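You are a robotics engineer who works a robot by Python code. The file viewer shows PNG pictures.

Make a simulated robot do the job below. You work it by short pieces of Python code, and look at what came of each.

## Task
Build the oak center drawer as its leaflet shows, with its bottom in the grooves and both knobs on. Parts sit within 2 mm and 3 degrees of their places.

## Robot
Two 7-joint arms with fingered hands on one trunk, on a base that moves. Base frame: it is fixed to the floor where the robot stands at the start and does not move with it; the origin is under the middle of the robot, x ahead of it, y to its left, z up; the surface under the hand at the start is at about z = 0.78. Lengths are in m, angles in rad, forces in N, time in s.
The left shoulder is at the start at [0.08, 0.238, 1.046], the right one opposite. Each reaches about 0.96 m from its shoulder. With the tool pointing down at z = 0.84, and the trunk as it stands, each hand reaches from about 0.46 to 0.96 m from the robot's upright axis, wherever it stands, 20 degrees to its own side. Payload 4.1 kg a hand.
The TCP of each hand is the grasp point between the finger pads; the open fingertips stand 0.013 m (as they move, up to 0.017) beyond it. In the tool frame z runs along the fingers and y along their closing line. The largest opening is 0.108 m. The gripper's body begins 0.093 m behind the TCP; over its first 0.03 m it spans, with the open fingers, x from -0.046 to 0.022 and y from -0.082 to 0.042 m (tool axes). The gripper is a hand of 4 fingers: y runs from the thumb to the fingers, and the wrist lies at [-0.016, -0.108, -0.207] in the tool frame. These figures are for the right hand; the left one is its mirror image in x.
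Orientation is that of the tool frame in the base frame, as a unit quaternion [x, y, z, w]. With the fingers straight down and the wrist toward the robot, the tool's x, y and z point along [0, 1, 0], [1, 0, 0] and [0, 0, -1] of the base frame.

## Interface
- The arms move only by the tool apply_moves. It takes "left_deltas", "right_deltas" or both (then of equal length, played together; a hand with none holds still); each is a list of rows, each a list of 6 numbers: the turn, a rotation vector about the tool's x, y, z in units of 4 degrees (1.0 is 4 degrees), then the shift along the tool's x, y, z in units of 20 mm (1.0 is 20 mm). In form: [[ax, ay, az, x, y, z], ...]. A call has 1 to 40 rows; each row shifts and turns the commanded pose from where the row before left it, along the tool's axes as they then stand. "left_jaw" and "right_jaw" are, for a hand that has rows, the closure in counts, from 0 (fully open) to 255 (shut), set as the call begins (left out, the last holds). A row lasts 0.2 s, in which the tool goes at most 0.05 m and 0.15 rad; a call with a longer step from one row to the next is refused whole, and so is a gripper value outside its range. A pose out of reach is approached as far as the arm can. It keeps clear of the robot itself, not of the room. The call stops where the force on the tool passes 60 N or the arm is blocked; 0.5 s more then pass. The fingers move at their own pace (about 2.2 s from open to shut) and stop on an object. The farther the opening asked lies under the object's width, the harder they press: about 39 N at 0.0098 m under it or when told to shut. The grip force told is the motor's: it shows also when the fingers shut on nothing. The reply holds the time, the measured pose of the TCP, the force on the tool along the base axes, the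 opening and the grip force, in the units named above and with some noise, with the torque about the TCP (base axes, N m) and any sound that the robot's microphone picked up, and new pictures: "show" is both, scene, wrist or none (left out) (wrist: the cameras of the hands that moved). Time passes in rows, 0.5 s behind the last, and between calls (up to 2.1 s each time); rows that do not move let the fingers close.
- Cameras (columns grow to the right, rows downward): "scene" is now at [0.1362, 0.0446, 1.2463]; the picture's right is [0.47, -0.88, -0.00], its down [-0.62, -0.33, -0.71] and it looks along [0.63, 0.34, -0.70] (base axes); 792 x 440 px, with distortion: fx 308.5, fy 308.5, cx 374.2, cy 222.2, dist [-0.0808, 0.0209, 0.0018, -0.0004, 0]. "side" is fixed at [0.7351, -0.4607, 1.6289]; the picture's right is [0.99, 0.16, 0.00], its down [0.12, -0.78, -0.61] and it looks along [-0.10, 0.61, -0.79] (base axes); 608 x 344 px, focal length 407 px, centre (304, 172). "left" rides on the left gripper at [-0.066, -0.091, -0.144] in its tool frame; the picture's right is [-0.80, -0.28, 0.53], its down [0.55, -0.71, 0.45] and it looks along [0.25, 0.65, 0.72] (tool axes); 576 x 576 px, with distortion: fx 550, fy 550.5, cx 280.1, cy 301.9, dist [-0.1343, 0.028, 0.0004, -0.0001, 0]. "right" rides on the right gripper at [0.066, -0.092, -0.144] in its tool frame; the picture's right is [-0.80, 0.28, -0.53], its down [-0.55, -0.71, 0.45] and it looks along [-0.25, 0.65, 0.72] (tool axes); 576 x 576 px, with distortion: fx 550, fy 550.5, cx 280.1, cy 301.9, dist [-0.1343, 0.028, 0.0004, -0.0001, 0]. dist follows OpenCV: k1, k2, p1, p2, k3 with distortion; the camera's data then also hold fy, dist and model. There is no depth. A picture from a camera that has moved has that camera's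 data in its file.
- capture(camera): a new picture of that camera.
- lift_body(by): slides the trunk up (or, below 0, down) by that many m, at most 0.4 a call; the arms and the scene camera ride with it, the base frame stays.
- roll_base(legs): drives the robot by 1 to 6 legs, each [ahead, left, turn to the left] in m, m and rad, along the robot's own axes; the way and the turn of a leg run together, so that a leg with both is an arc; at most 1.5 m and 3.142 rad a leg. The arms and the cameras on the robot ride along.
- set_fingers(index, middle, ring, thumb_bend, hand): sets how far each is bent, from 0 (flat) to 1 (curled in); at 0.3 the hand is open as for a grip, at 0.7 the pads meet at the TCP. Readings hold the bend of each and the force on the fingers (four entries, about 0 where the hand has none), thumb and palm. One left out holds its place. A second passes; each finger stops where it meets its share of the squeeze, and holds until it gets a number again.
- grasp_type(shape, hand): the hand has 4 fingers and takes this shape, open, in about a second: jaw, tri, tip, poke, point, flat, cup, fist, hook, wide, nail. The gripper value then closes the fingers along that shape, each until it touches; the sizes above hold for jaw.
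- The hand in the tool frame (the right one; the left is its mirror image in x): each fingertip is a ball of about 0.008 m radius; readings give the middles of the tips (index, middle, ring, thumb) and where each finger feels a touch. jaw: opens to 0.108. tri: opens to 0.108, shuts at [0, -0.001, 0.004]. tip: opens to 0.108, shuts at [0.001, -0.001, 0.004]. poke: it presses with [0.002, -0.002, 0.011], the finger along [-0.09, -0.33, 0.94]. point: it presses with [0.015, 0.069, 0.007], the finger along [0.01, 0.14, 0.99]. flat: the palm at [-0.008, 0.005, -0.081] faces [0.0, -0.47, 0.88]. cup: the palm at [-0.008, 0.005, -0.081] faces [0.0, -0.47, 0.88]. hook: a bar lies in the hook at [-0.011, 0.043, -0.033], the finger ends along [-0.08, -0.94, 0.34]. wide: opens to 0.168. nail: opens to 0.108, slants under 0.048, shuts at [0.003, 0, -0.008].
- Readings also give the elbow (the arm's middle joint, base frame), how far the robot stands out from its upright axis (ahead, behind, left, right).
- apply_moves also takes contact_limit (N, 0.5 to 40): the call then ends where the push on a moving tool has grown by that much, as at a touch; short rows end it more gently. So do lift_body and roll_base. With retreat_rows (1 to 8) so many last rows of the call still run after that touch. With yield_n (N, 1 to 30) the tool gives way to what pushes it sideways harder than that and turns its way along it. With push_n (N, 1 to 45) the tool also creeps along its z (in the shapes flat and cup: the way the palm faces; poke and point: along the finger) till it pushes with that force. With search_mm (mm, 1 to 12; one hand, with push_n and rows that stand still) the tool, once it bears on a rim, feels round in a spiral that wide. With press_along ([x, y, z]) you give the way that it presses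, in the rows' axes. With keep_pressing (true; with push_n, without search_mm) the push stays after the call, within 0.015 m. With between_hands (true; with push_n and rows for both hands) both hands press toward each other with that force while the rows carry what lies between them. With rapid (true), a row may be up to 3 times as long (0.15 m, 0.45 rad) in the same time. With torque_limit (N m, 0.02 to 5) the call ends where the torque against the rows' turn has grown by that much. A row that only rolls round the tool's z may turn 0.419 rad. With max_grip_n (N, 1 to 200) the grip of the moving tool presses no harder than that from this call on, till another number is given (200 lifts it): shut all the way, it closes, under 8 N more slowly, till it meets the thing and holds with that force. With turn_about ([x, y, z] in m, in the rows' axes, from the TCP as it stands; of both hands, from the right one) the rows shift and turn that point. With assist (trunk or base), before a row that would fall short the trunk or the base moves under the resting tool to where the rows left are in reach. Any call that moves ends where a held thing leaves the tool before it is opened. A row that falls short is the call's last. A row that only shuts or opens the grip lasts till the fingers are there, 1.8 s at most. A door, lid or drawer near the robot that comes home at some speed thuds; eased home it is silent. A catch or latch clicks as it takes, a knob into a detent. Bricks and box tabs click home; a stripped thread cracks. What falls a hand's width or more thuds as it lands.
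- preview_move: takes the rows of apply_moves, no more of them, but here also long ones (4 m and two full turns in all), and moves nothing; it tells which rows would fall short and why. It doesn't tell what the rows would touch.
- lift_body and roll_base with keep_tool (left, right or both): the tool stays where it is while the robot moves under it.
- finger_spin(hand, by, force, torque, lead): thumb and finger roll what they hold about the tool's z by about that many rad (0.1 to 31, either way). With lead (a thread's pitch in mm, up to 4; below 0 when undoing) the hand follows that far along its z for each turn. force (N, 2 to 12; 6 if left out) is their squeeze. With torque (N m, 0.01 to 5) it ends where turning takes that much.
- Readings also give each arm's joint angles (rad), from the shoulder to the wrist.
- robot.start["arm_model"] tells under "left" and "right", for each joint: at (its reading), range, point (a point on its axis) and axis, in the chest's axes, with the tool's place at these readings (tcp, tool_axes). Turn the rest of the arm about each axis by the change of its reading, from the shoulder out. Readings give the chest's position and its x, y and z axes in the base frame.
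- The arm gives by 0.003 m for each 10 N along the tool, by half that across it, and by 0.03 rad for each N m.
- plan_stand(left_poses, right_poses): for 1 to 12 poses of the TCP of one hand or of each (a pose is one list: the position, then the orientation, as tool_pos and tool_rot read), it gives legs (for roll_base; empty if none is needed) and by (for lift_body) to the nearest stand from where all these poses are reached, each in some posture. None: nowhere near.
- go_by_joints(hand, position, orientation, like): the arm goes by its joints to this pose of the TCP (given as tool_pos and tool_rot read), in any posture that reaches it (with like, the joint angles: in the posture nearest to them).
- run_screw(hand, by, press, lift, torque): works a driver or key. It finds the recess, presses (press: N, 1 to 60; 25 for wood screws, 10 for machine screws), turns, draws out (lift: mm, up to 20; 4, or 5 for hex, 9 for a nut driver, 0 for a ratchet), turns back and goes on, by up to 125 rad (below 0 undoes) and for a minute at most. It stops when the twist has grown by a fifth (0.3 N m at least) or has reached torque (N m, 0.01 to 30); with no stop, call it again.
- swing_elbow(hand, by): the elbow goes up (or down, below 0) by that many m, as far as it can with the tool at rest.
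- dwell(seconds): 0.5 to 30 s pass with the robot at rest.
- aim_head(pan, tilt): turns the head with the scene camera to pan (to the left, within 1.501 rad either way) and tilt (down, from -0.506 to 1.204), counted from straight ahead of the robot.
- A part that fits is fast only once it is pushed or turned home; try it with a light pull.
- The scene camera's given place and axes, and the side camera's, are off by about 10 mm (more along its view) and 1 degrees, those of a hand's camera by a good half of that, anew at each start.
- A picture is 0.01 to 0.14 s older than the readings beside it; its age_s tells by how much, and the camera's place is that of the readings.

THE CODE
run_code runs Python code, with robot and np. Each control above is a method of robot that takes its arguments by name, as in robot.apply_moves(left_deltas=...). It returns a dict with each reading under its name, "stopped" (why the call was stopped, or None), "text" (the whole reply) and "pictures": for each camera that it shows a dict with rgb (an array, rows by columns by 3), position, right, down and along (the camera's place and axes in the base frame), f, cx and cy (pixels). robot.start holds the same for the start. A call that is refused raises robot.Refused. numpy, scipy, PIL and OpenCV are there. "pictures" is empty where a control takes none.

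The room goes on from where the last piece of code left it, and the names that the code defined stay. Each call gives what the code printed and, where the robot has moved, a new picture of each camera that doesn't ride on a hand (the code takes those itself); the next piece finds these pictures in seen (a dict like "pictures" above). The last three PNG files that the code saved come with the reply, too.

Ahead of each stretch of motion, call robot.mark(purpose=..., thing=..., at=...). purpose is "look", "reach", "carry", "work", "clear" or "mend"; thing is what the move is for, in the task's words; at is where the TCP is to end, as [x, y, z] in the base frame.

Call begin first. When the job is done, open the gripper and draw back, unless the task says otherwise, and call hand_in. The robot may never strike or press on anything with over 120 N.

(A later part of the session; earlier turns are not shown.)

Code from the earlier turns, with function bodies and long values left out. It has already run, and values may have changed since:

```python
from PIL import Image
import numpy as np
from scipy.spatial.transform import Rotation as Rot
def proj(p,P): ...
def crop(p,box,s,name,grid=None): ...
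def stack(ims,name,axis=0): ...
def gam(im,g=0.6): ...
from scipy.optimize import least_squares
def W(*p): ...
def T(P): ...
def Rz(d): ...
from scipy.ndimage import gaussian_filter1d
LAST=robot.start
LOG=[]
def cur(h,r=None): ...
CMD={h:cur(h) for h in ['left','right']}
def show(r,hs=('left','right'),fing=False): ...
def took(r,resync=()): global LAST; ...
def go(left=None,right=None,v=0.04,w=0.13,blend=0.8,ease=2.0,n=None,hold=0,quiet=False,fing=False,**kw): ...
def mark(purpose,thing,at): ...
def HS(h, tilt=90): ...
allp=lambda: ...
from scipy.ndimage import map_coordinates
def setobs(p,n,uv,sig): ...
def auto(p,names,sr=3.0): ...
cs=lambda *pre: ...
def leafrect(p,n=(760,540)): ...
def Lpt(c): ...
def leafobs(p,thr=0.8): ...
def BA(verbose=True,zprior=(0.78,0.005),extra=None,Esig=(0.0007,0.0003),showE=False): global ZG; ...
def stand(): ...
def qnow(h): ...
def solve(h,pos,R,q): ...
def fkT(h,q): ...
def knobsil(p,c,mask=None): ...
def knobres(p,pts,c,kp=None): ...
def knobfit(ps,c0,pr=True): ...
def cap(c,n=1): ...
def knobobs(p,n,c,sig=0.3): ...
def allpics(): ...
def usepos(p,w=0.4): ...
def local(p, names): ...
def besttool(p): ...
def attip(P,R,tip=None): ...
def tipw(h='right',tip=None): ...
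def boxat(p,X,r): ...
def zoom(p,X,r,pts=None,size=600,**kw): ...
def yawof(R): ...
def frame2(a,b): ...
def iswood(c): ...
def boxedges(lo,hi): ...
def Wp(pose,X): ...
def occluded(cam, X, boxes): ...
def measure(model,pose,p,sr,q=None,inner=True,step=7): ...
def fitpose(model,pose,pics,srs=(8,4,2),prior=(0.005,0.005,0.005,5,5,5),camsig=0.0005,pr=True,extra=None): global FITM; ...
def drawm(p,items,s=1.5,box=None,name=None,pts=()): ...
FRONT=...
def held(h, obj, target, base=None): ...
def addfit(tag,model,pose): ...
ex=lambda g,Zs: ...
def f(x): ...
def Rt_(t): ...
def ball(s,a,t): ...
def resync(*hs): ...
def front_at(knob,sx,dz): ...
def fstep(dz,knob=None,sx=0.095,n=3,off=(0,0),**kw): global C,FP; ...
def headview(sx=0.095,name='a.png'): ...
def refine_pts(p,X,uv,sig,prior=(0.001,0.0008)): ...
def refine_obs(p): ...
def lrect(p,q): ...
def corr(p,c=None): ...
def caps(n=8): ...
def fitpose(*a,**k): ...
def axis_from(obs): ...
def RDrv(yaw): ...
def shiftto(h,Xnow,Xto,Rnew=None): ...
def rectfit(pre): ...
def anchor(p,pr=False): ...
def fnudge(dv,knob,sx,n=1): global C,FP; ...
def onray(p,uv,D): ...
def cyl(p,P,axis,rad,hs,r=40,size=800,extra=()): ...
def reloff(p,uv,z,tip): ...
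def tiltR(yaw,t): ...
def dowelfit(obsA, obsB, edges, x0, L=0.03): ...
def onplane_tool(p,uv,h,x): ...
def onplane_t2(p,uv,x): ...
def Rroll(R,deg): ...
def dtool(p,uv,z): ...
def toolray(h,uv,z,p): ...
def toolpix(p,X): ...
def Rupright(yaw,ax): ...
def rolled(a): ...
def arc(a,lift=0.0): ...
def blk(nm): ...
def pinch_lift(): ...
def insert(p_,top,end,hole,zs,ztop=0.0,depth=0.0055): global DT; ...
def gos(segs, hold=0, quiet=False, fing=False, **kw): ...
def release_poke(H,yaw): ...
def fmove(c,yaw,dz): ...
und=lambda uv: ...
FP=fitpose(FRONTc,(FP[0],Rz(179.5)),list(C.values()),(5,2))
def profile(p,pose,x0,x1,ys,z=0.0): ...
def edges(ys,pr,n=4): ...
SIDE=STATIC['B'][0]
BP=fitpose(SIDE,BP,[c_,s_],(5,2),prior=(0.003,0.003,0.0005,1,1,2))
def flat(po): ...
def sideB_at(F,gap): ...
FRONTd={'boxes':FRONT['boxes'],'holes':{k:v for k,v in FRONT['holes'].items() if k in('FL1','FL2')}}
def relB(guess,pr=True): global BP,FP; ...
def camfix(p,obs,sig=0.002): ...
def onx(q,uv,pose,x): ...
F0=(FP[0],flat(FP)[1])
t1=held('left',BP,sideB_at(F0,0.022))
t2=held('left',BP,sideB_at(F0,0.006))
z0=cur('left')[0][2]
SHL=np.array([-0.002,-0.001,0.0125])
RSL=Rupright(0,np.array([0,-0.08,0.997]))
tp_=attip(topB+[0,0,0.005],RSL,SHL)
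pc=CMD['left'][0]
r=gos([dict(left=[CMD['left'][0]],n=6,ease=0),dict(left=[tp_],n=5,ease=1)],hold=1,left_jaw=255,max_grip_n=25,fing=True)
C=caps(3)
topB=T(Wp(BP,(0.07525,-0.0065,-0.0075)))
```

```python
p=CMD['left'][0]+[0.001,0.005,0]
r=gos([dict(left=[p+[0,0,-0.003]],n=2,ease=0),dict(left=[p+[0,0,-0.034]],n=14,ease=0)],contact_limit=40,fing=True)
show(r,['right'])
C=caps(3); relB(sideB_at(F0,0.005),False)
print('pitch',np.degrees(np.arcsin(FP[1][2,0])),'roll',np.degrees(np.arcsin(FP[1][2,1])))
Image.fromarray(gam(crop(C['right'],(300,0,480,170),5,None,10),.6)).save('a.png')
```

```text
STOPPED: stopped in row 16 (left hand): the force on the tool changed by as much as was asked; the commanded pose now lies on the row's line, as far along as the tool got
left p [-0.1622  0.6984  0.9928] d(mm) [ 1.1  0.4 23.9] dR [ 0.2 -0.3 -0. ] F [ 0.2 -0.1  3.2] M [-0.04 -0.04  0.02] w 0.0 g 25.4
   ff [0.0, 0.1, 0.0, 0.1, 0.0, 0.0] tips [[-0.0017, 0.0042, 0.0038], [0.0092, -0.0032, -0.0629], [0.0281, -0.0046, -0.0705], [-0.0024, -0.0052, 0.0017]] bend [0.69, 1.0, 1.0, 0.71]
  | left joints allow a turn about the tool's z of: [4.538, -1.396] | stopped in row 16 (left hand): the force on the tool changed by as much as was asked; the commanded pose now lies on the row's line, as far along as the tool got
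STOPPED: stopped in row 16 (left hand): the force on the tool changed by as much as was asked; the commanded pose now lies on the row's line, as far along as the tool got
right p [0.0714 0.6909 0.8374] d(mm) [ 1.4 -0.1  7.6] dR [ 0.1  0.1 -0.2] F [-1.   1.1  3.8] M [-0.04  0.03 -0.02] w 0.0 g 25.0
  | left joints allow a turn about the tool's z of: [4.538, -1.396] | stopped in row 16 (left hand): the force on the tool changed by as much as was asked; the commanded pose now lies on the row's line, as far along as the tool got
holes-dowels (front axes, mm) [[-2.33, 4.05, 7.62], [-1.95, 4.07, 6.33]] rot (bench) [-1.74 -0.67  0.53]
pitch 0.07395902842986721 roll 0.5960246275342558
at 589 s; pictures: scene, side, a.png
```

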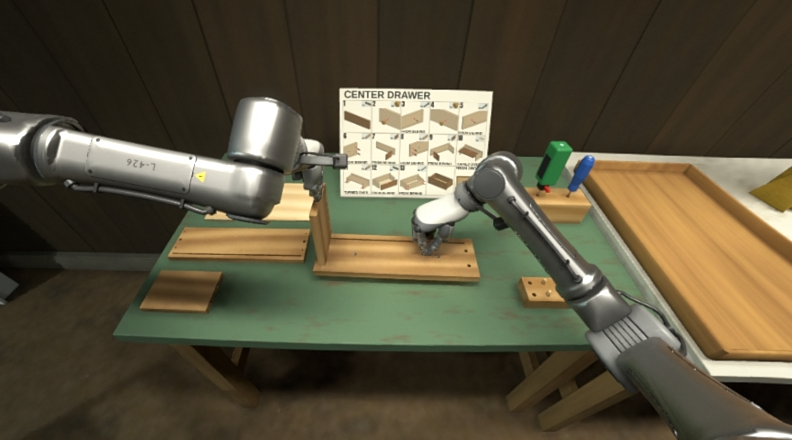

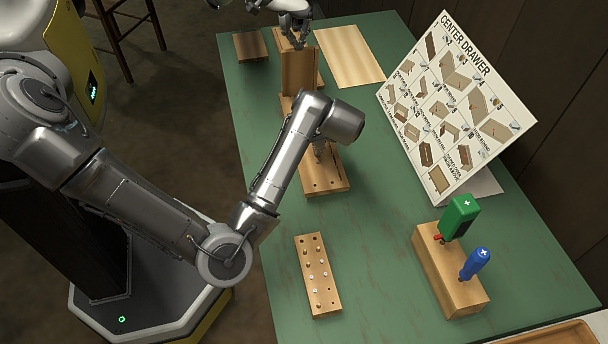

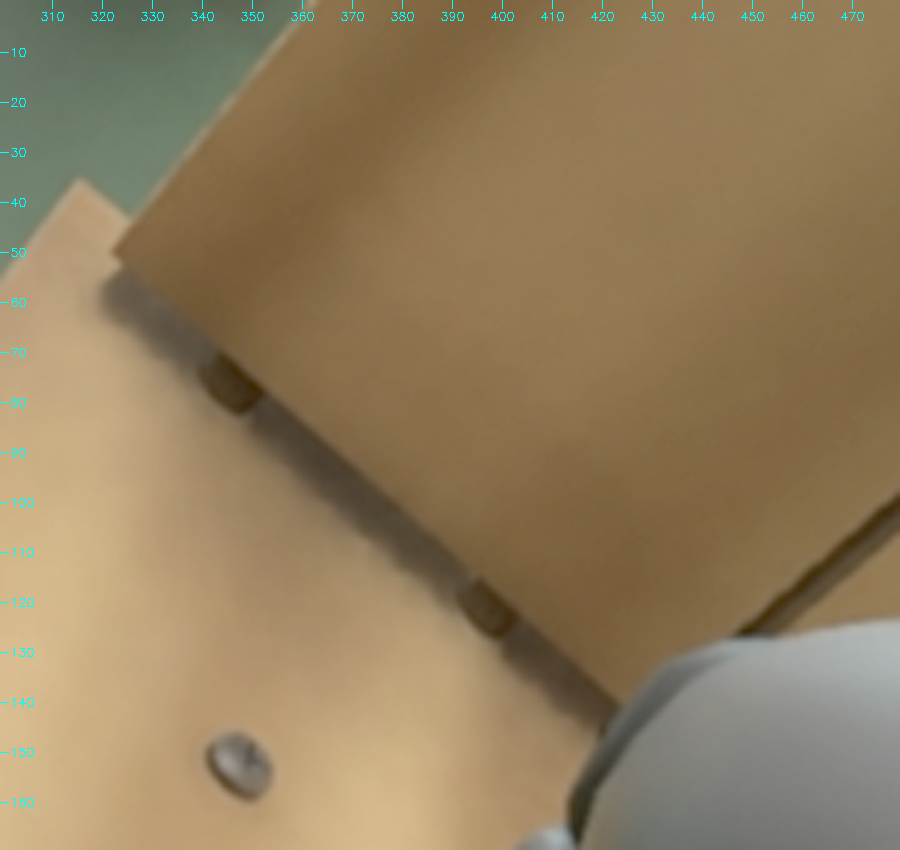

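```python
SIDE2=SIDE
def gaps(pr=True):
    # gap under the side at each dowel, from the right camera: lower edge of the inner face against the front
    global C,FP
    C=caps(3); FP=fitpose(FRONTd,FP,[C['scene'],C['side'],C['right']],(4,2),pr=False,camsig=0.001,prior=(0.003,0.003,0.0005,1,0.5,2))
def pressB(v,lim=40,depth=0.03):
    resync('right'); p=CMD['left'][0]; t=np.array([-0.1635,v,p[2]+0.002])
    gos([dict(left=[p+[0,0,0.004],t+[0,0,0.001]],right=[CMD['right'][0]+[0,0,-0.004]],n=4,ease=1)],quiet=True)
    r=go(left=[t+[0,0,-depth]],v=0.0028,ease=0,contact_limit=lim,fing=True); show(r,['right']); return r
r=pressB(0.6665)
c1=cap('right',3)
Image.fromarray(gam(crop(c1,(300,0,480,170),5,None,10),.6)).save('a.png')
```

```text
STOPPED: stopped in row 9 (left hand): the force on the tool changed by as much as was asked; the commanded pose now lies on the row's line, as far along as the tool got
left p [-0.1627  0.6675  0.9944] d(mm) [ 0.8  1.  29.6] dR [-0.4 -0.2 -0.2] F [-0.6 -1.5  6.4] M [-0.08  0.    0.01] w 0.0 g 24.9
   ff [0.0, 0.0, 0.1, 0.0, 0.0, 0.1] tips [[-0.0017, 0.0042, 0.0038], [0.0092, -0.0032, -0.0629], [0.0281, -0.0046, -0.0705], [-0.0024, -0.0052, 0.0017]] bend [0.69, 1.0, 1.0, 0.71]
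  | left joints allow a turn about the tool's z of: [4.538, -1.222] | stopped in row 9 (left hand): the force on the tool changed by as much as was asked; the commanded pose now lies on the row's line, as far along as the tool got
STOPPED: stopped in row 9 (left hand): the force on the tool changed by as much as was asked; the commanded pose now lies on the row's line, as far along as the tool got
right p [0.0711 0.6922 0.8362] d(mm) [-0.3  1.3  2.8] dR [ 0.1  0.1 -0.2] F [-0.8  0.4  4.2] M [-0.02  0.03  0.02] w 0.0 g 25.2
  | left joints allow a turn about the tool's z of: [4.538, -1.222] | stopped in row 9 (left hand): the force on the tool changed by as much as was asked; the commanded pose now lies on the row's line, as far along as the tool got
at 593 s; pictures: scene, side, a.png
```

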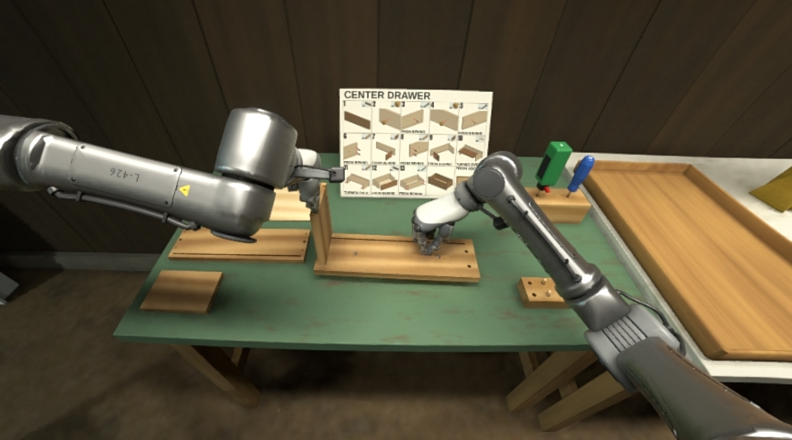

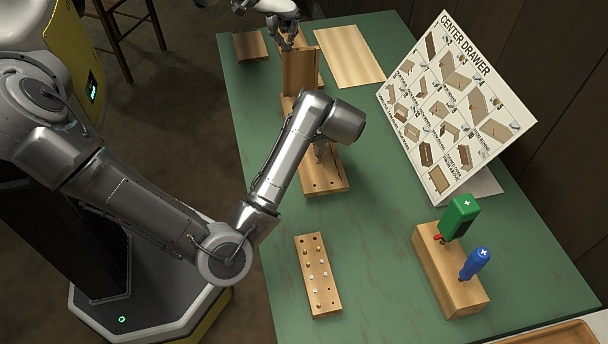

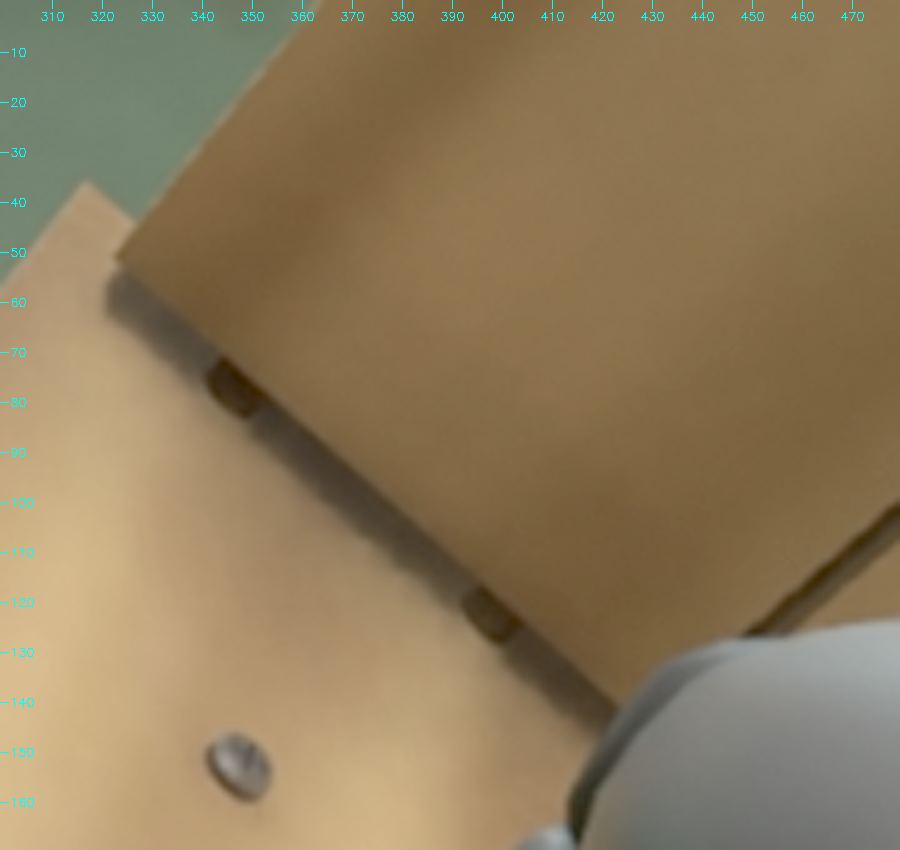

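```python
resync('right'); p=CMD['left'][0]; CMD['left']=(p,RSL); t=np.array([-0.1635,0.6895,0.9935])
gos([dict(left=[p+[0,0,0.003],t+[0,0,0.002]],right=[CMD['right'][0]+[0,0,-0.006]],n=4,ease=1),dict(left=[t+[0,0,-0.024]],n=10,ease=1)],hold=2,fing=True)
print(T(LAST['left_mean force']))
for k in range(4):
    F_=LAST['left_mean force'][2]
    if F_>54 or LAST['stopped']: break
    go(left=[CMD['left'][0]+[0,0,-min(0.006,(57-F_)/2600)]],n=2,ease=0,hold=2,quiet=True); print(cur('left')[0],T(LAST['left_mean force']),LAST['right_mean force'][2],LAST['left_finger forces'])
c1=cap('right',3)
Image.fromarray(gam(crop(c1,(300,0,480,170),5,None,10),.6)).save('a.png')
```

```text
left p [-0.1637  0.6879  0.9902] d(mm) [-0.2 -1.6 20.7] dR [ 1.  -0.8  0.1] F [-3.5 -5.  48.7] M [-0.24 -0.21 -0.07] w 0.0 g 24.8
   ff [0.0, 0.0, 0.0, 0.0, 73.4, 0.0] tips [[-0.0019, 0.0057, 0.0037], [0.0092, -0.0032, -0.0629], [0.0281, -0.0046, -0.0705], [-0.0018, -0.0022, 0.0008]] bend [0.67, 1.0, 1.0, 0.72]
right p [0.0703 0.6915 0.836 ] d(mm) [-0.9 -0.7  5.8] dR [ 0.6 -0.  -0.3] F [ 0.4 -0.8 13. ] M [-0.07 -0.09 -0.03] w 0.0 g 24.3
   ff [0.0, 0.0, 0.0, 0.0, 0.0, 0.0] tips [[0.0013, 0.0045, 0.0053], [-0.0085, -0.0027, -0.0598], [-0.0266, -0.0059, -0.0683], [0.0024, -0.0047, 0.0035]] bend [0.68, 0.99, 1.0, 0.7]
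  | left_mean force: [-6.1, 2.98, 48.16] | left_touch: [-, -, -, [-0.0035, -0.0032, 0.0076]] | right_mean force: [0.74, -0.96, 14.27] | left joints allow a turn about the tool's z of: [1.222, -1.222] | right joints allow a turn about the tool's z of: [2.443, -2.793]
[-5.1544 -4.4184 48.16  ]
[-0.1629  0.6868  0.9884] [-6.6027 -4.392  52.34  ] 13.12 [0.0, 0.0, 0.1, 0.0, 75.1, 0.0]
[-0.1626  0.6872  0.988 ] [-6.7326 -3.9111 54.3   ] 12.78 [0.0, 0.0, 0.1, 0.0, 74.5, 0.1]
at 599 s; pictures: scene, side, a.png
```

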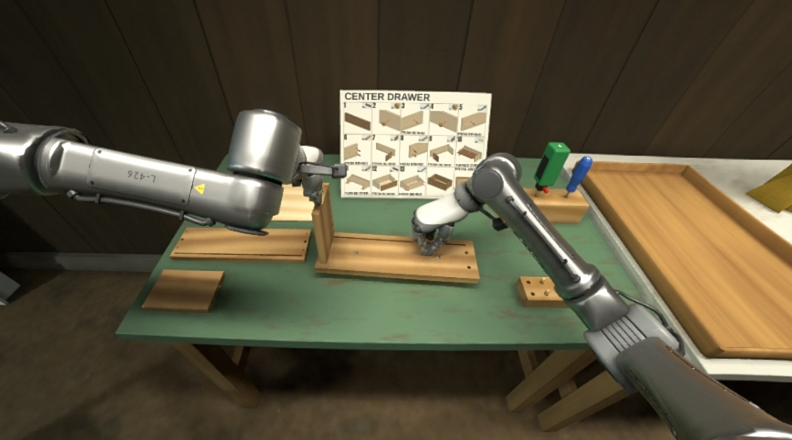

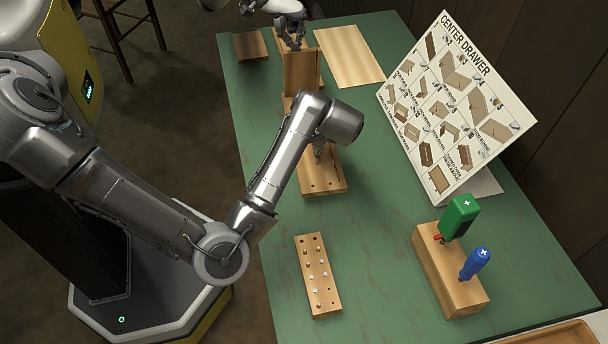

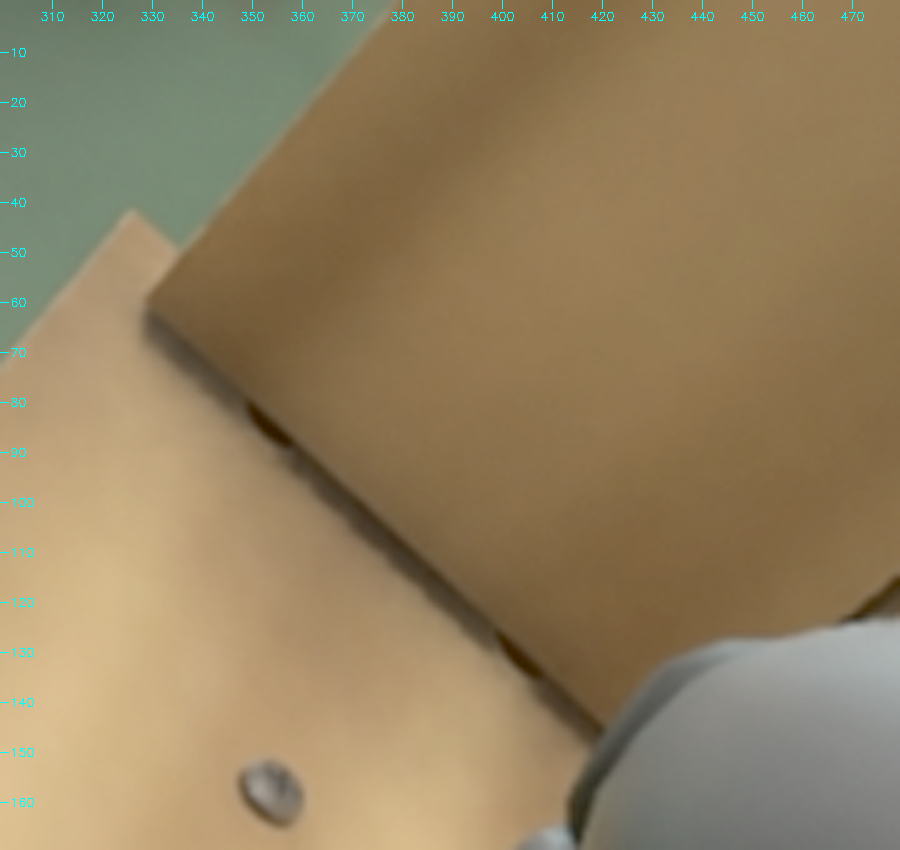

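```python
r=go(left=[CMD['left'][0]+[-0.0025,-0.0015,0]],right=[CMD['right'][0]+[0,0,-0.003]],n=2,ease=0,hold=2,quiet=True); print(T(r['left_mean force']),T(r['right_mean force']))
r=go(left=[CMD['left'][0]+[-0.0007,-0.0005,-0.0125]],n=2,ease=0,hold=1,fing=True); show(r,['right'])
c1=cap('right',3)
Image.fromarray(gam(crop(c1,(300,0,480,170),5,None,10),.6)).save('a.png')
```

```text
[-1.4361 -2.1901 53.91  ] [ 1.1929  0.2146 17.36  ]
STOPPED: stopped in row 3 (left hand): the force on the tool passed its limit at 62 N (the readings are from after the stop); the commanded pose is now the measured one
left p [-0.1624  0.6929  0.988 ] d(mm) [ 4.3  5.4 36.2] dR [ 1.4 -1.2  0. ] F [-0.  -1.1  9.9] M [-0.06 -0.04 -0.03] w 0.0 g 25.4
   ff [0.0, 0.0, 0.1, 0.0, 0.0, 0.0] tips [[-0.0023, 0.005, 0.0047], [0.0092, -0.0032, -0.0629], [0.0281, -0.0046, -0.0705], [-0.0019, -0.0034, 0.0027]] bend [0.68, 1.0, 1.0, 0.73]
  | left joints allow a turn about the tool's z of: [1.222, -1.222] | stops so far: 1, the hardest at 62 N | stopped in row 3 (left hand): the force on the tool passed its limit at 62 N (the readings are from after the stop); the commanded pose is now the measured one
STOPPED: stopped in row 3 (left hand): the force on the tool passed its limit at 62 N (the readings are from after the stop); the commanded pose is now the measured one
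right p [0.0712 0.6949 0.8373] d(mm) [ 0.1  2.7 10.1] dR [ 0.1  0.1 -0.2] F [-0.6 -0.5  6.2] M [-0.02 -0.05  0.  ] w 0.0 g 25.0
  | left joints allow a turn about the tool's z of: [1.222, -1.222] | stops so far: 1, the hardest at 62 N | stopped in row 3 (left hand): the force on the tool passed its limit at 62 N (the readings are from after the stop); the commanded pose is now the measured one
at 601 s; hardest force stop 62 N; pictures: scene, side, a.png
```

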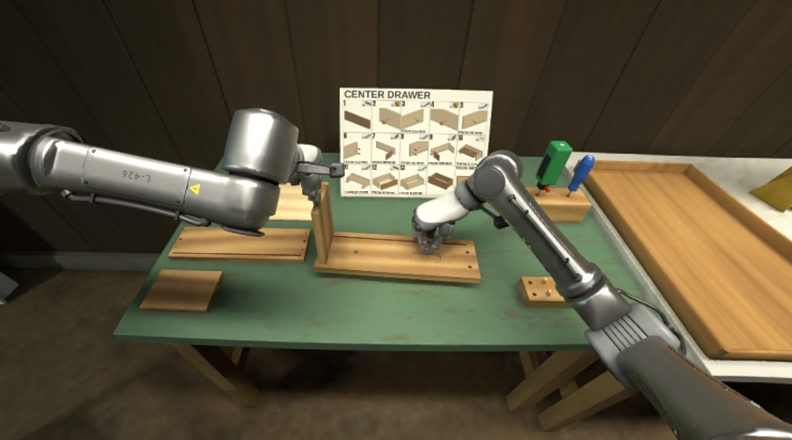

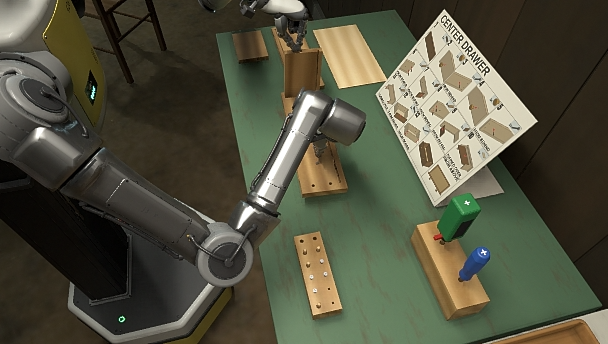

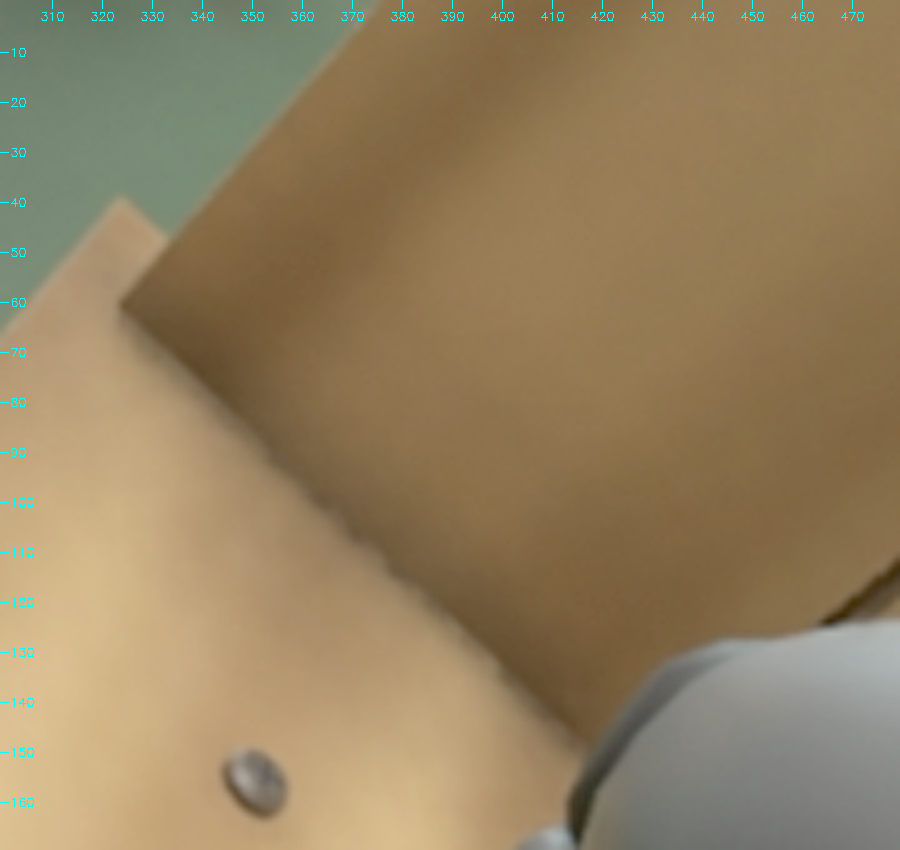

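```python
C=caps(8)
FP=fitpose(FRONTd,FP,[C['scene'],C['side'],C['right'],C['left']],(8,4,2),camsig=0.0008,prior=(0.005,0.005,0.0005,1,0.5,3))
F0=(FP[0],FP[1]); BP=fitpose(SIDE,sideB_at(FP,0.0),list(C.values()),(5,2),camsig=0.0005)
print('gap by fit',[(FP[1].T@(T(Wp(BP,(-0.07525,-0.0065+y,-0.0075)))-FP[0])).round(4) for y in (-0.0215,0.0215)])
for m in FITM: print(m['p']['name'],m['p']['na'],m['p']['E'].round(4))
stack([gam(crop(C['right'],(305,25,385,105),10,None,10),.6),drawm(C['scene'],[(FRONTd,FP)],s=16,box=(305,235,355,285))],'a.png',1)
Image.fromarray(gam(C['left']['rgb'],.7)).save('b.png')
```

```text
fit [0.0024 0.6878 0.8248] rot [  0.15   2.2  176.09] sd [0.47 0.45 0.39] [0.3  0.11 0.03]
    scene 75 edge mad 0.09 holes [[-0.1, -0.1], [-0.0, -0.1]] cam [-0.1 -0.   0. ]
    side 19 edge mad 0.19 holes [[0.0, 0.1], [0.2, -0.1]] cam [ 0.2  0.2 -0. ]
    right 57 edge mad 0.04 holes  cam [-0.9 -2.4  0.1]
    left 17 edge mad 0.04 holes  cam [0.  0.1 0.1]
fit [-0.1667  0.7096  0.899 ] rot [ -4.5  -89.99  -1.69] sd [0.37 0.63 0.64] [0.21 0.13 0.1 ]
    left 132 edge mad 0.07 holes  cam [0.1 0.2 0.1]
    right 7 edge mad 0.09 holes  cam [-0.3 -0.6  0. ]
    scene 38 edge mad 0.26 holes  cam [-0. -0. -0.]
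    side 7 edge mad 0.38 holes  cam [ 0.1  0.1 -0. ]
gap by fit [array([ 0.1626,  0.0202, -0.0007]), array([ 0.1626, -0.0228, -0.001 ])]
left (41, 1, 34) [-0.0005 -0.0005 -0.0006 -0.0002  0.0004 -0.0002]
right (0, 0, 5) [ 0.0001 -0.0003 -0.0001 -0.0004 -0.0001  0.0001]
scene (114, 2, 47) [-0.     -0.     -0.0002  0.0001  0.      0.0003]
Traceback (most recent call last):
  File "code150", line 5, in <module>
    for m in FITM: print(m['p']['name'],m['p']['na'],m['p']['E'].round(4))
                                        ~~~~~~^^^^^^
KeyError: 'na'
at 601 s; pictures: none, as the robot has not moved
```

```python
stack([gam(crop(C['right'],(305,25,385,105),10,None,10),.6),drawm(C['scene'],[(FRONTd,FP)],s=16,box=(305,235,355,285))],'a.png',1)
Image.fromarray(gam(C['left']['rgb'],.7)).save('b.png')
q=camfix(C['right'],[(Wp(FP,(0.1821,0.0517,0)),(324,38.5)),(Wp(FP,(0.095,0,0.003)),(352.5,155)),])
print(onx(q,(323.3,60.6),FP,0.155))
```

```text
camfix [-0.47 -2.11  0.46] [-1.5  0.3  1.1 -0.3]
[0.155  0.0431 0.002 ]
at 601 s; pictures: a.png, b.png
```

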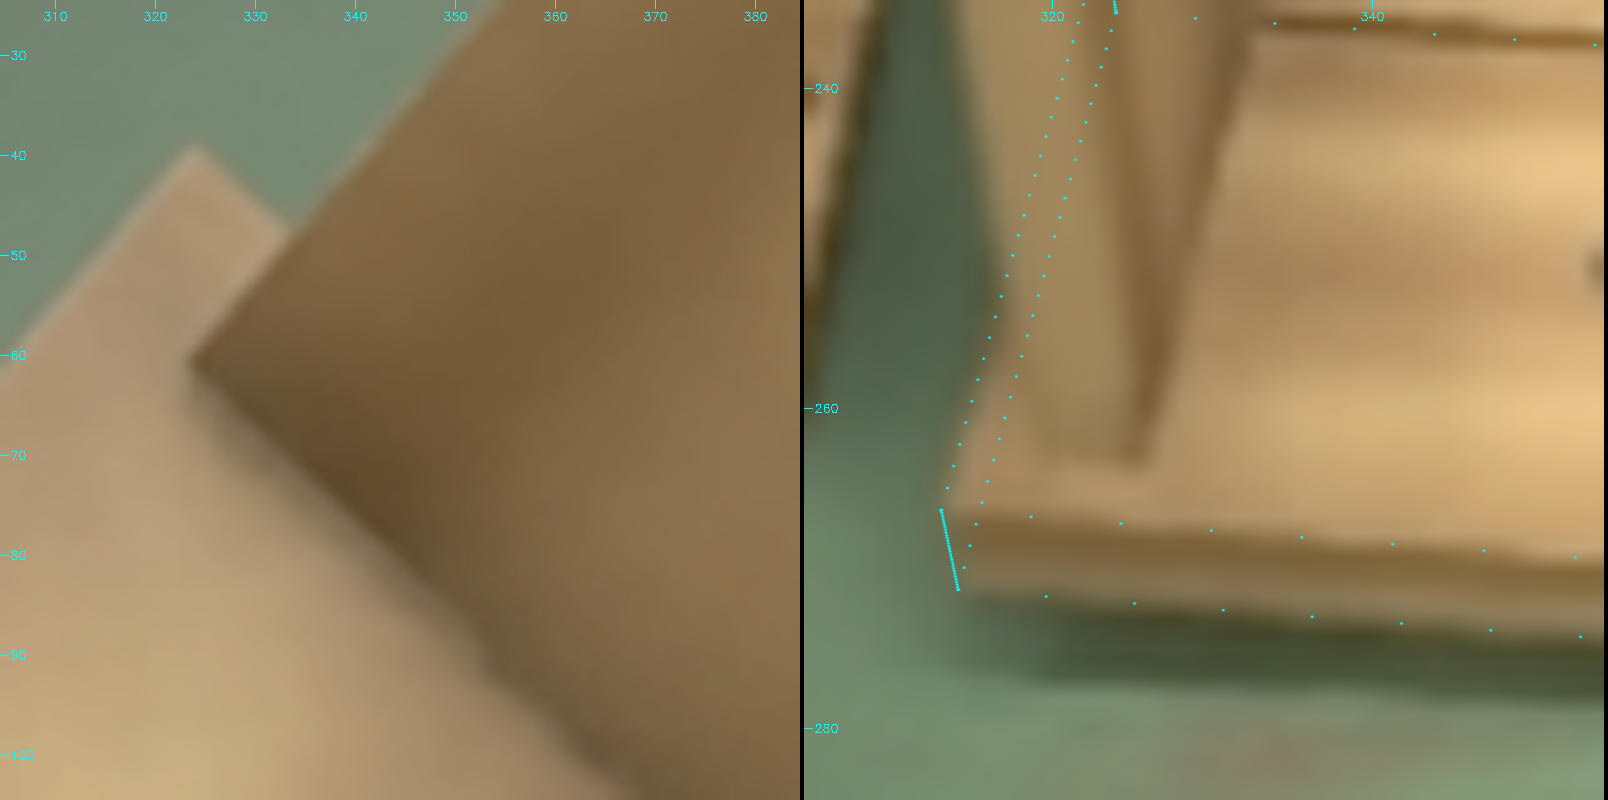

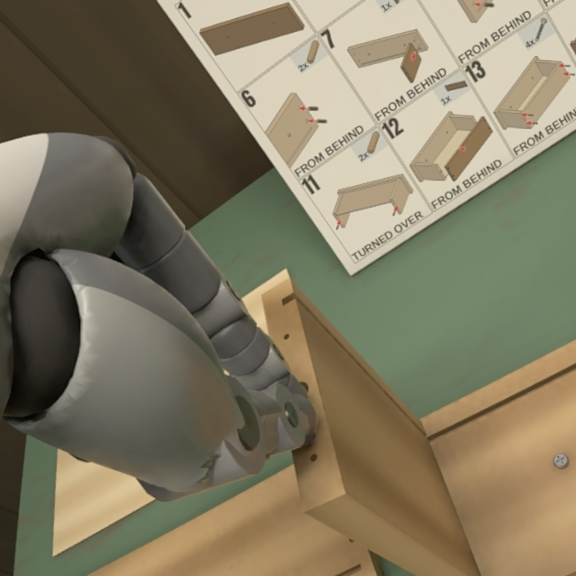

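```python
def sidebox(sx,g=0): return ((sx*0.1625-0.0075,-0.0065-0.05025,g),(sx*0.1625+0.0075,-0.0065+0.05025,g+0.1505))
def gapfit(sx,pics,g0=0.001,others=(),holes=None,camsig=0.0008):
    global FP
    holes=FRONTd['holes'] if holes is None else holes
    g=g0; po=FP
    for it,sr in enumerate((4,2)):
        mod={'boxes':FRONT['boxes']+[sidebox(sx,g)]+list(others),'holes':dict(holes)}
        po=fitpose(mod,po,pics,(sr,),pr=False,camsig=camsig); Ms=FITM
        for m in Ms: m['S']=((m['EX'][:,2]>g-1e-6)&(np.abs(m['EX'][:,0]-sx*0.1625)<0.00751)&(m['EX'][:,2]>1e-6))[:,None]*np.array([0,0,1.]) if len(m['EX']) else np.zeros((0,3))
        def f(x):
            pp=(po[0]+x[:3],Rot.from_rotvec(x[3:6]).as_matrix()@po[1]); r=[]
            for j,m in enumerate(Ms):
                q=dict(corr(m['p'])); q['position']=q['position']+x[7+3*j:10+3*j]
                if len(m['EX']): r.append(((proj(q,Wp(pp,m['EX']+m['S']*x[6]))-m['EU'])*m['EN']).sum(1)/0.8)
                if len(m['HX']): r.append((proj(q,Wp(pp,m['HX']))-m['HU']).ravel()/0.25)
                r.append(x[7+3*j:10+3*j]/(camsig*(1.5 if m['p']['name'] in('left','right') else 0.4)))
            return np.concatenate(r+[x[:7]/0.05])
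        s=least_squares(f,np.zeros(7+3*len(Ms)),x_scale=1e-3,loss='cauchy',f_scale=1.0); g=max(g+s.x[6],1e-5) if it==0 else g+s.x[6]
        po=(po[0]+s.x[:3],Rot.from_rotvec(s.x[3:6]).as_matrix()@po[1]); sd=np.sqrt(np.diag(np.linalg.inv(s.jac.T@s.jac)))
    FP=po; print('gap %.2f +- %.2f mm'%(g*1000,sd[6]*1000),'pose',po[0],'yaw %.2f roll %.2f pitch %.2f'%(np.degrees(np.arctan2(po[1][1,0],po[1][0,0])),np.degrees(np.arcsin(po[1][2,1])),np.degrees(np.arcsin(po[1][2,0]))),[(m['p']['name'],len(m['EX']),int(m['S'].sum())) for m in Ms]); return g
g=gapfit(1,list(C.values()))
g=gapfit(1,[C['left'],C['scene']])
mod={'boxes':FRONT['boxes']+[sidebox(1,0)]}
q=corr(C['right']); print(proj(q,Wp(FP,(0.155,0.04375,0)))-proj(q,Wp(FP,(0.1821,0.0517,0))),proj(q,Wp(FP,(0.155,0.04375,0.002)))-proj(q,Wp(FP,(0.1821,0.0517,0))))
stack([drawm(C['left'],[(mod,FP)],s=5,box=(390,390,530,576)),gam(crop(C['left'],(390,390,530,576),5,None),.6)],'a.png',1)
```

```text
gap 0.90 +- 0.54 mm pose [0.0025 0.6879 0.8245] yaw 176.07 roll 1.77 pitch -0.06 [('left', 149, 132), ('right', 3, 1), ('scene', 115, 40), ('side', 27, 8)]
gap 0.99 +- 0.59 mm pose [0.0027 0.6885 0.8238] yaw 176.07 roll 1.76 pitch -0.06 [('left', 151, 134), ('scene', 113, 39)]
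[[-2.8661 23.5337]] [[-0.8606 21.2058]]
at 601 s; pictures: a.png
```

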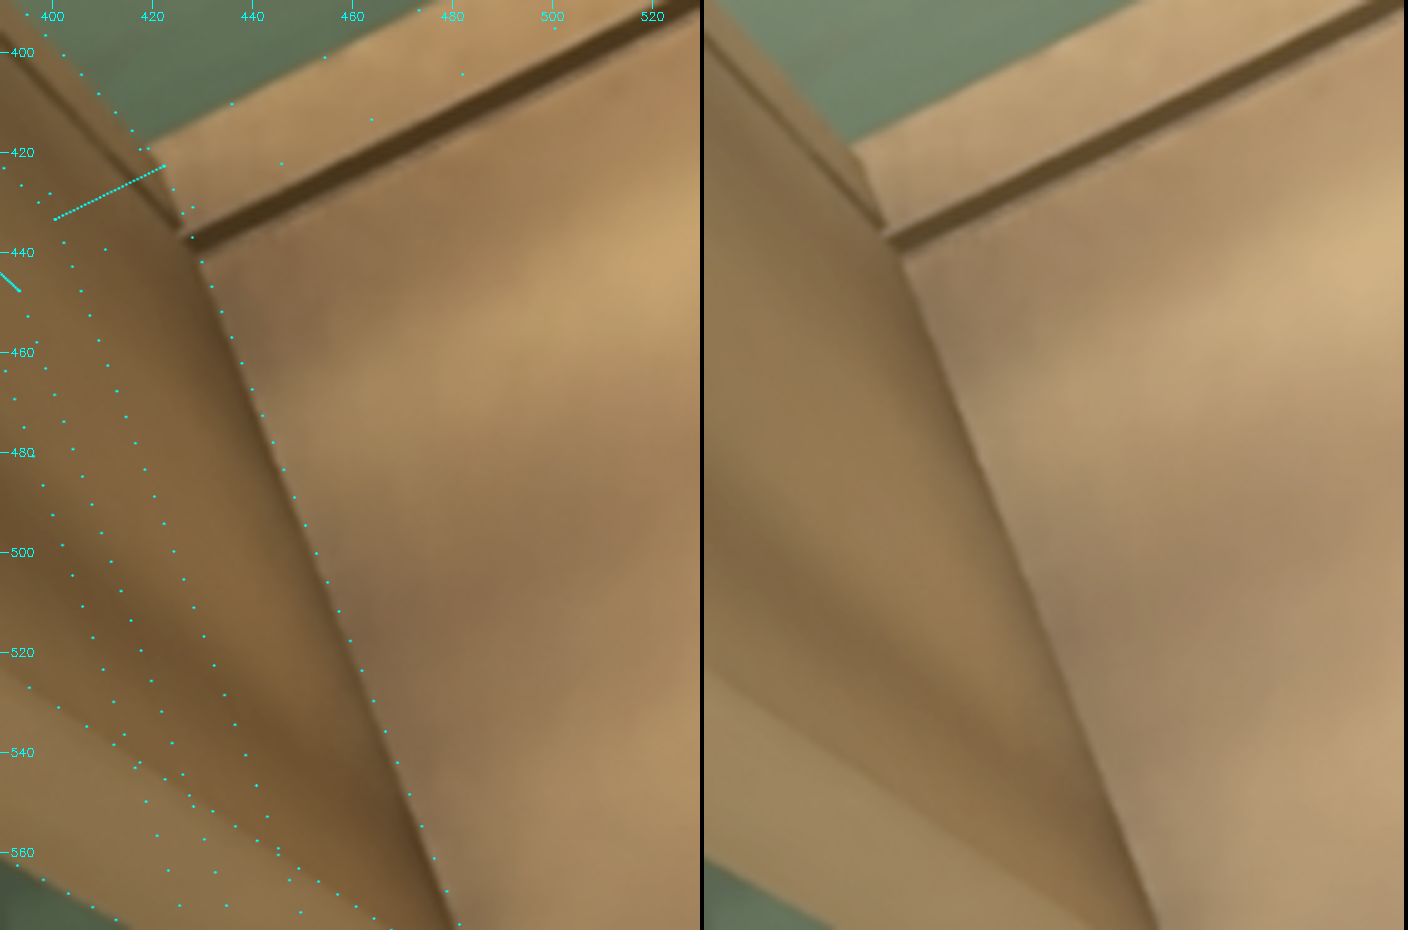

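```python
for l in LOG[-7:]: print(l['t'],T(l['left_tool_pos']).round(4),T(l.get('left_mean force',l['left_ft_force'])).round(1),l['left_fingertips'][3],l['chest axes'][2])
p_=C['right']; q=camfix(p_,[(Wp(FP,(0.1821,0.0517,0)),(324,38.3)),(Wp(FP,(0.095,0,0.003)),(352.5,155)),])
img=p_['rgb'].astype(float)
def prof(fn,ss,ts,ch):
    return np.array([map_coordinates(ch,proj(q,Wp(FP,np.array([fn(s,t) for t in ts])))[:,::-1].T,order=3).mean() for s in ss])
ss=np.arange(0.176,0.189,0.0001); pr=prof(lambda s,t:(s,t,0),ss,np.linspace(0.0462,0.0495,8),img[...,0]-img[...,1]); print('front end x',edges(ss,gaussian_filter1d(pr,4),1))
ss=np.arange(0.048,0.056,0.0001); pr=prof(lambda s,t:(t,s,0),ss,np.linspace(0.13,0.175,20),img[...,0]-img[...,1]); print('front near edge y',edges(ss,gaussian_filter1d(pr,3),1))
ss=np.arange(-0.005,0.007,0.0001); 
for y0,y1 in ((0.036,0.042),(0.026,0.034),(-0.012,0.012),(-0.035,-0.027)):
    pr=prof(lambda s,t:(0.155,t,s),ss,np.linspace(y0,y1,12),img.sum(2)); print('lower edge z',edges(ss,gaussian_filter1d(pr,3),2),pr[::10].round())
ss=np.arange(0.039,0.049,0.0001); pr=prof(lambda s,t:(0.155,s,t),ss,np.linspace(0.003,0.009,12),img.sum(2)); print('side near edge y',edges(ss,gaussian_filter1d(pr,3),2))
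```

```text
590.3 [-0.1642  0.6652  0.9949] [ 0.1 -1.   0.1] [-0.0024, -0.0052, 0.0017] [0.0024, 0.0015, 1.0]
592.6 [-0.1627  0.6675  0.9944] [-0.6 -1.5  6.4] [-0.0024, -0.0052, 0.0017] [0.0027, 0.0013, 1.0]
596.3 [-0.1637  0.6879  0.9902] [-5.2 -4.4 48.2] [-0.0018, -0.0022, 0.0008] [-0.0024, -0.0009, 1.0]
597.6 [-0.1629  0.6868  0.9884] [-6.6 -4.4 52.3] [-0.0018, -0.0022, 0.0008] [-0.0028, -0.001, 1.0]
598.9 [-0.1626  0.6872  0.988 ] [-6.7 -3.9 54.3] [-0.0018, -0.0022, 0.0008] [-0.0029, -0.0011, 1.0]
600.2 [-0.1637  0.6869  0.9882] [-1.4 -2.2 53.9] [-0.0027, -0.0016, 0.0007] [-0.0027, -0.0018, 1.0]
601.1 [-0.1624  0.6929  0.988 ] [-0.  -1.1  9.9] [-0.0019, -0.0034, 0.0027] [0.0034, 0.0018, 1.0]
camfix [-0.18 -1.35 -0.67] [-1.2  0.4  1.  -0.4]
front end x [(np.float64(182.2), np.float64(-1.1))]
front near edge y [(np.float64(51.3), np.float64(-2.4))]
lower edge z [(np.float64(-0.8), np.float64(-3.9)), (np.float64(1.6), np.float64(-5.6))] [324. 316. 305. 284. 250. 211. 180. 123. 112. 118. 122. 127.]
lower edge z [(np.float64(-0.5), np.float64(-4.0)), (np.float64(1.6), np.float64(-6.4))] [318. 309. 293. 273. 245. 205. 176. 112.  98. 103. 107. 111.]
lower edge z [(np.float64(0.1), np.float64(-4.0)), (np.float64(3.5), np.float64(0.6))] [264. 259. 253. 243. 224. 191. 154. 131. 131. 137. 142. 147.]
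lower edge z [(np.float64(-0.2), np.float64(-3.6)), (np.float64(1.6), np.float64(-3.1))] [264. 254. 246. 230. 205. 171. 142. 111. 102. 110. 116. 119.]
side near edge y [(np.float64(43.3), np.float64(12.8)), (np.float64(44.9), np.float64(-0.8))]
at 601 s; pictures: none, as the robot has not moved
```

```python
Fl=flat(FP); ctr=Fl[0]+Fl[1]@[0.1625,0,0.152]; print(ctr)
CMD['left']=(CMD['left'][0],cur('left')[1]); p=CMD['left'][0]
t=np.array([ctr[0]-0.002,ctr[1]+0.002,0.989]); RSL2=Rz(-4)@RSL
gos([dict(left=[p+[0,0,0.007],(t+[0,0,0.003],RSL2)],right=[CMD['right'][0]+[0,0,-0.005]],n=4,ease=1),dict(left=[t+[-0.002,-0.001,-0.024]],n=9,ease=1)],hold=2,quiet=True)
def topup(h,F=55):
    for k in range(3):
        f=T(LAST[h+'_mean force']) if h+'_mean force' in LAST else None
        print(cur(h)[0],f,LAST.get(('right' if h=='left' else 'left')+'_mean force'))
        if f is None or f[2]>F-2 or LAST['stopped']: break
        go(**{h:[CMD[h][0]+[f[0]/2600,f[1]/2600,-min(0.007,(F-f[2])/2300)]]},n=2,ease=0,hold=2,quiet=True)
topup('left')
def rock(h,a=0.005,n=3,dz=-0.0004):
    p=CMD[h][0].copy(); segs=[]
    for k in range(2*n): segs.append({h:[p+[0,a*(-1)**k,dz*k*0.5]],'n':2,'ease':0})
    segs.append({h:[p+[0,0,dz*n]],'n':1,'ease':0})
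    r=gos(segs,hold=2,quiet=True); print(cur(h)[0],T(r[h+'_mean force']) if h+'_mean force' in r else r['stopped'])
def gauge():
    global C,FP,q,img
    C=caps(4); FP=fitpose({'boxes':FRONT['boxes'],'holes':FRONTd['holes']},FP,[C['scene'],C['side'],C['right']],(8,4,2),pr=False,camsig=0.002,prior=(0.005,0.005,0.0005,1,0.5,3))
    q=FITM[2]['q']; img=C['right']['rgb'].astype(float); ss=np.arange(-0.005,0.008,0.0001)
    for y0,y1 in ((0.034,0.042),(-0.035,-0.027)):
        pr=prof(lambda s,t:(0.155,t,s),ss,np.linspace(y0,y1,12),img.sum(2)); print('lower edge z',[(float(a),float(b)) for a,b in edges(ss,gaussian_filter1d(pr,3),2)],pr[::10].round())
    s2=np.arange(0.176,0.189,0.0001); pr=prof(lambda s,t:(s,t,0),s2,np.linspace(0.0462,0.0495,8),img[...,0]-img[...,1]); print('front end x',edges(s2,gaussian_filter1d(pr,4),1),'yaw',np.degrees(np.arctan2(FP[1][1,0],FP[1][0,0])))
if not LAST['stopped']: rock('left')
gauge()
Image.fromarray(gam(crop(C['right'],(300,0,480,170),5,None,10),.6)).save('a.png')
```

```text
[-0.1594  0.6996  0.9763]
[-0.1612  0.6991  0.9857] [-2.3969 -1.5899 49.7   ] [0.69, -1.0, 15.07]
[-0.1615  0.6992  0.9856] [-1.0492 -0.9411 52.57  ] [0.29, -0.49, 13.98]
[-0.1617  0.6991  0.9855] [-0.4864 -0.6722 54.46  ] [0.57, -0.59, 14.1]
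[-0.163   0.6991  0.9847] [ 0.3025 -0.7624 54.03  ]
lower edge z [(-0.7, -3.8), (1.3, -6.4)] [332. 324. 310. 290. 256. 218. 183. 119. 118. 121. 124. 128. 134.]
lower edge z [(-1.9, -2.3), (0.8, -5.1)] [265. 256. 244. 221. 199. 178. 132. 105. 112. 119. 121. 123. 125.]
front end x [(np.float64(182.3), np.float64(-1.0))] yaw 175.29434965734504
at 611 s; pictures: scene, side, a.png
```

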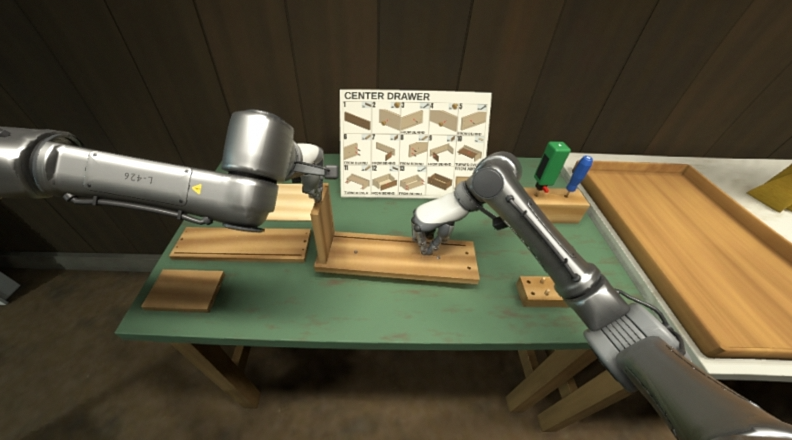

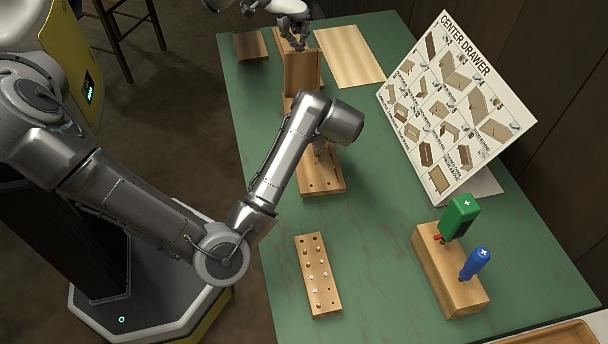

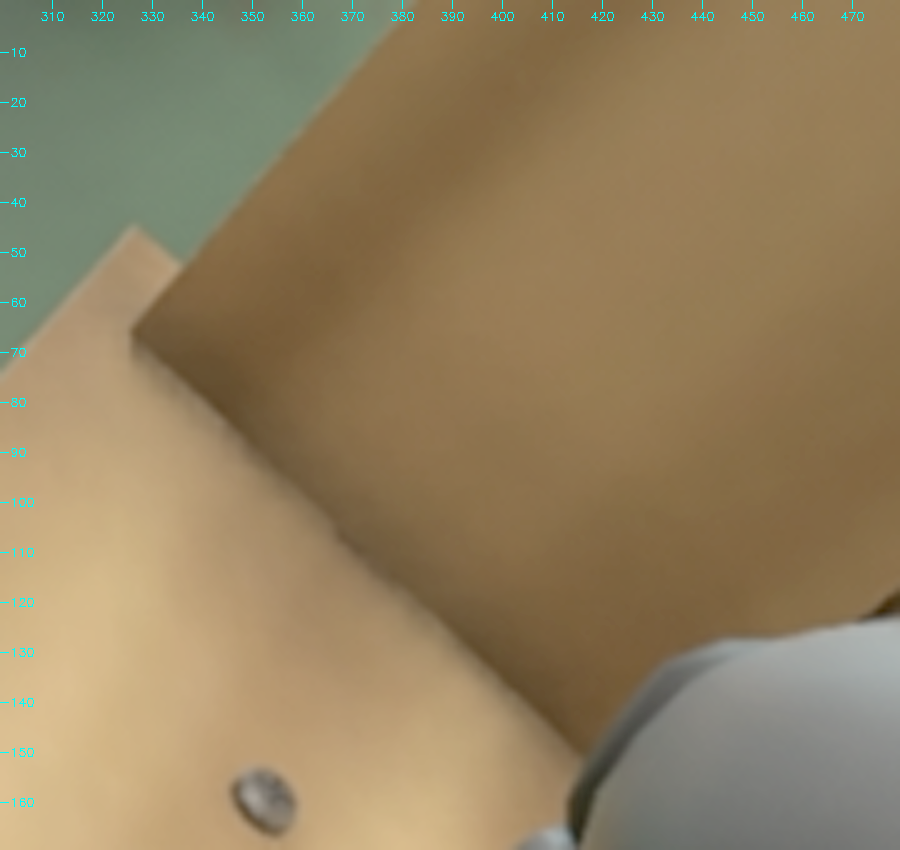

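```python
go(left=[CMD['left'][0]+[0,0,-0.001]],n=1,ease=0,quiet=True)
rock('left',a=0.008,n=3,dz=-0.0002)
if LAST['stopped']: show(LAST)
gauge()
Image.fromarray(gam(crop(C['right'],(300,0,480,170),5,None,10),.6)).save('a.png')
```

```text
STOPPED: stopped in row 15 (left hand): the force on the tool passed its limit at 61 N (the readings are from after the stop); the commanded pose is now the measured one
left p [-0.1632  0.7043  0.9859] d(mm) [ 1.5  4.6 27.1] dR [ 2.9 -1.  -0.2] F [ 0.5 -0.9  6.6] M [-0.01 -0.02  0.04] w 0.0 g 25.4
  | left_mean force: [-0.74, 1.29, 58.57] | right_mean force: [0.7, -1.21, 13.7] | left joints allow a turn about the tool's z of: [1.047, -1.396] | stops so far: 2, the hardest at 62 N | stopped in row 15 (left hand): the force on the tool passed its limit at 61 N (the readings are from after the stop); the commanded pose is now the measured one
[-0.1632  0.7043  0.9859] [-1.4777 -0.1678 58.57  ]
STOPPED: stopped in row 15 (left hand): the force on the tool passed its limit at 61 N (the readings are from after the stop); the commanded pose is now the measured one
left p [-0.1632  0.7043  0.9859] d(mm) [0. 0. 0.] dR [0. 0. 0.] F [ 0.5 -0.9  6.6] M [-0.01 -0.02  0.04] w 0.0 g 25.4
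right p [0.072  0.6963 0.8362] d(mm) [ 0.9  4.1 14. ] dR [ 0.1 -0.  -0.2] F [ 0.5 -0.2  3.6] M [-0.05 -0.01 -0.01] w 0.0 g 24.8
  | left_mean force: [-0.74, 1.29, 58.57] | right_mean force: [0.7, -1.21, 13.7] | left joints allow a turn about the tool's z of: [1.047, -1.396] | stops so far: 2, the hardest at 62 N | stopped in row 15 (left hand): the force on the tool passed its limit at 61 N (the readings are from after the stop); the commanded pose is now the measured one
lower edge z [(-1.5, -2.8), (1.1, -9.5)] [337. 329. 315. 294. 266. 244. 183. 113. 120. 122. 127. 131. 137.]
lower edge z [(-2.2, -2.3), (0.5, -6.3)] [271. 264. 250. 227. 206. 183. 119. 108. 113. 120. 123. 126. 129.]
front end x [(np.float64(182.3), np.float64(-1.1))] yaw 175.93574097507368
at 615 s; hardest force stop 61 N; pictures: scene, side, a.png
```

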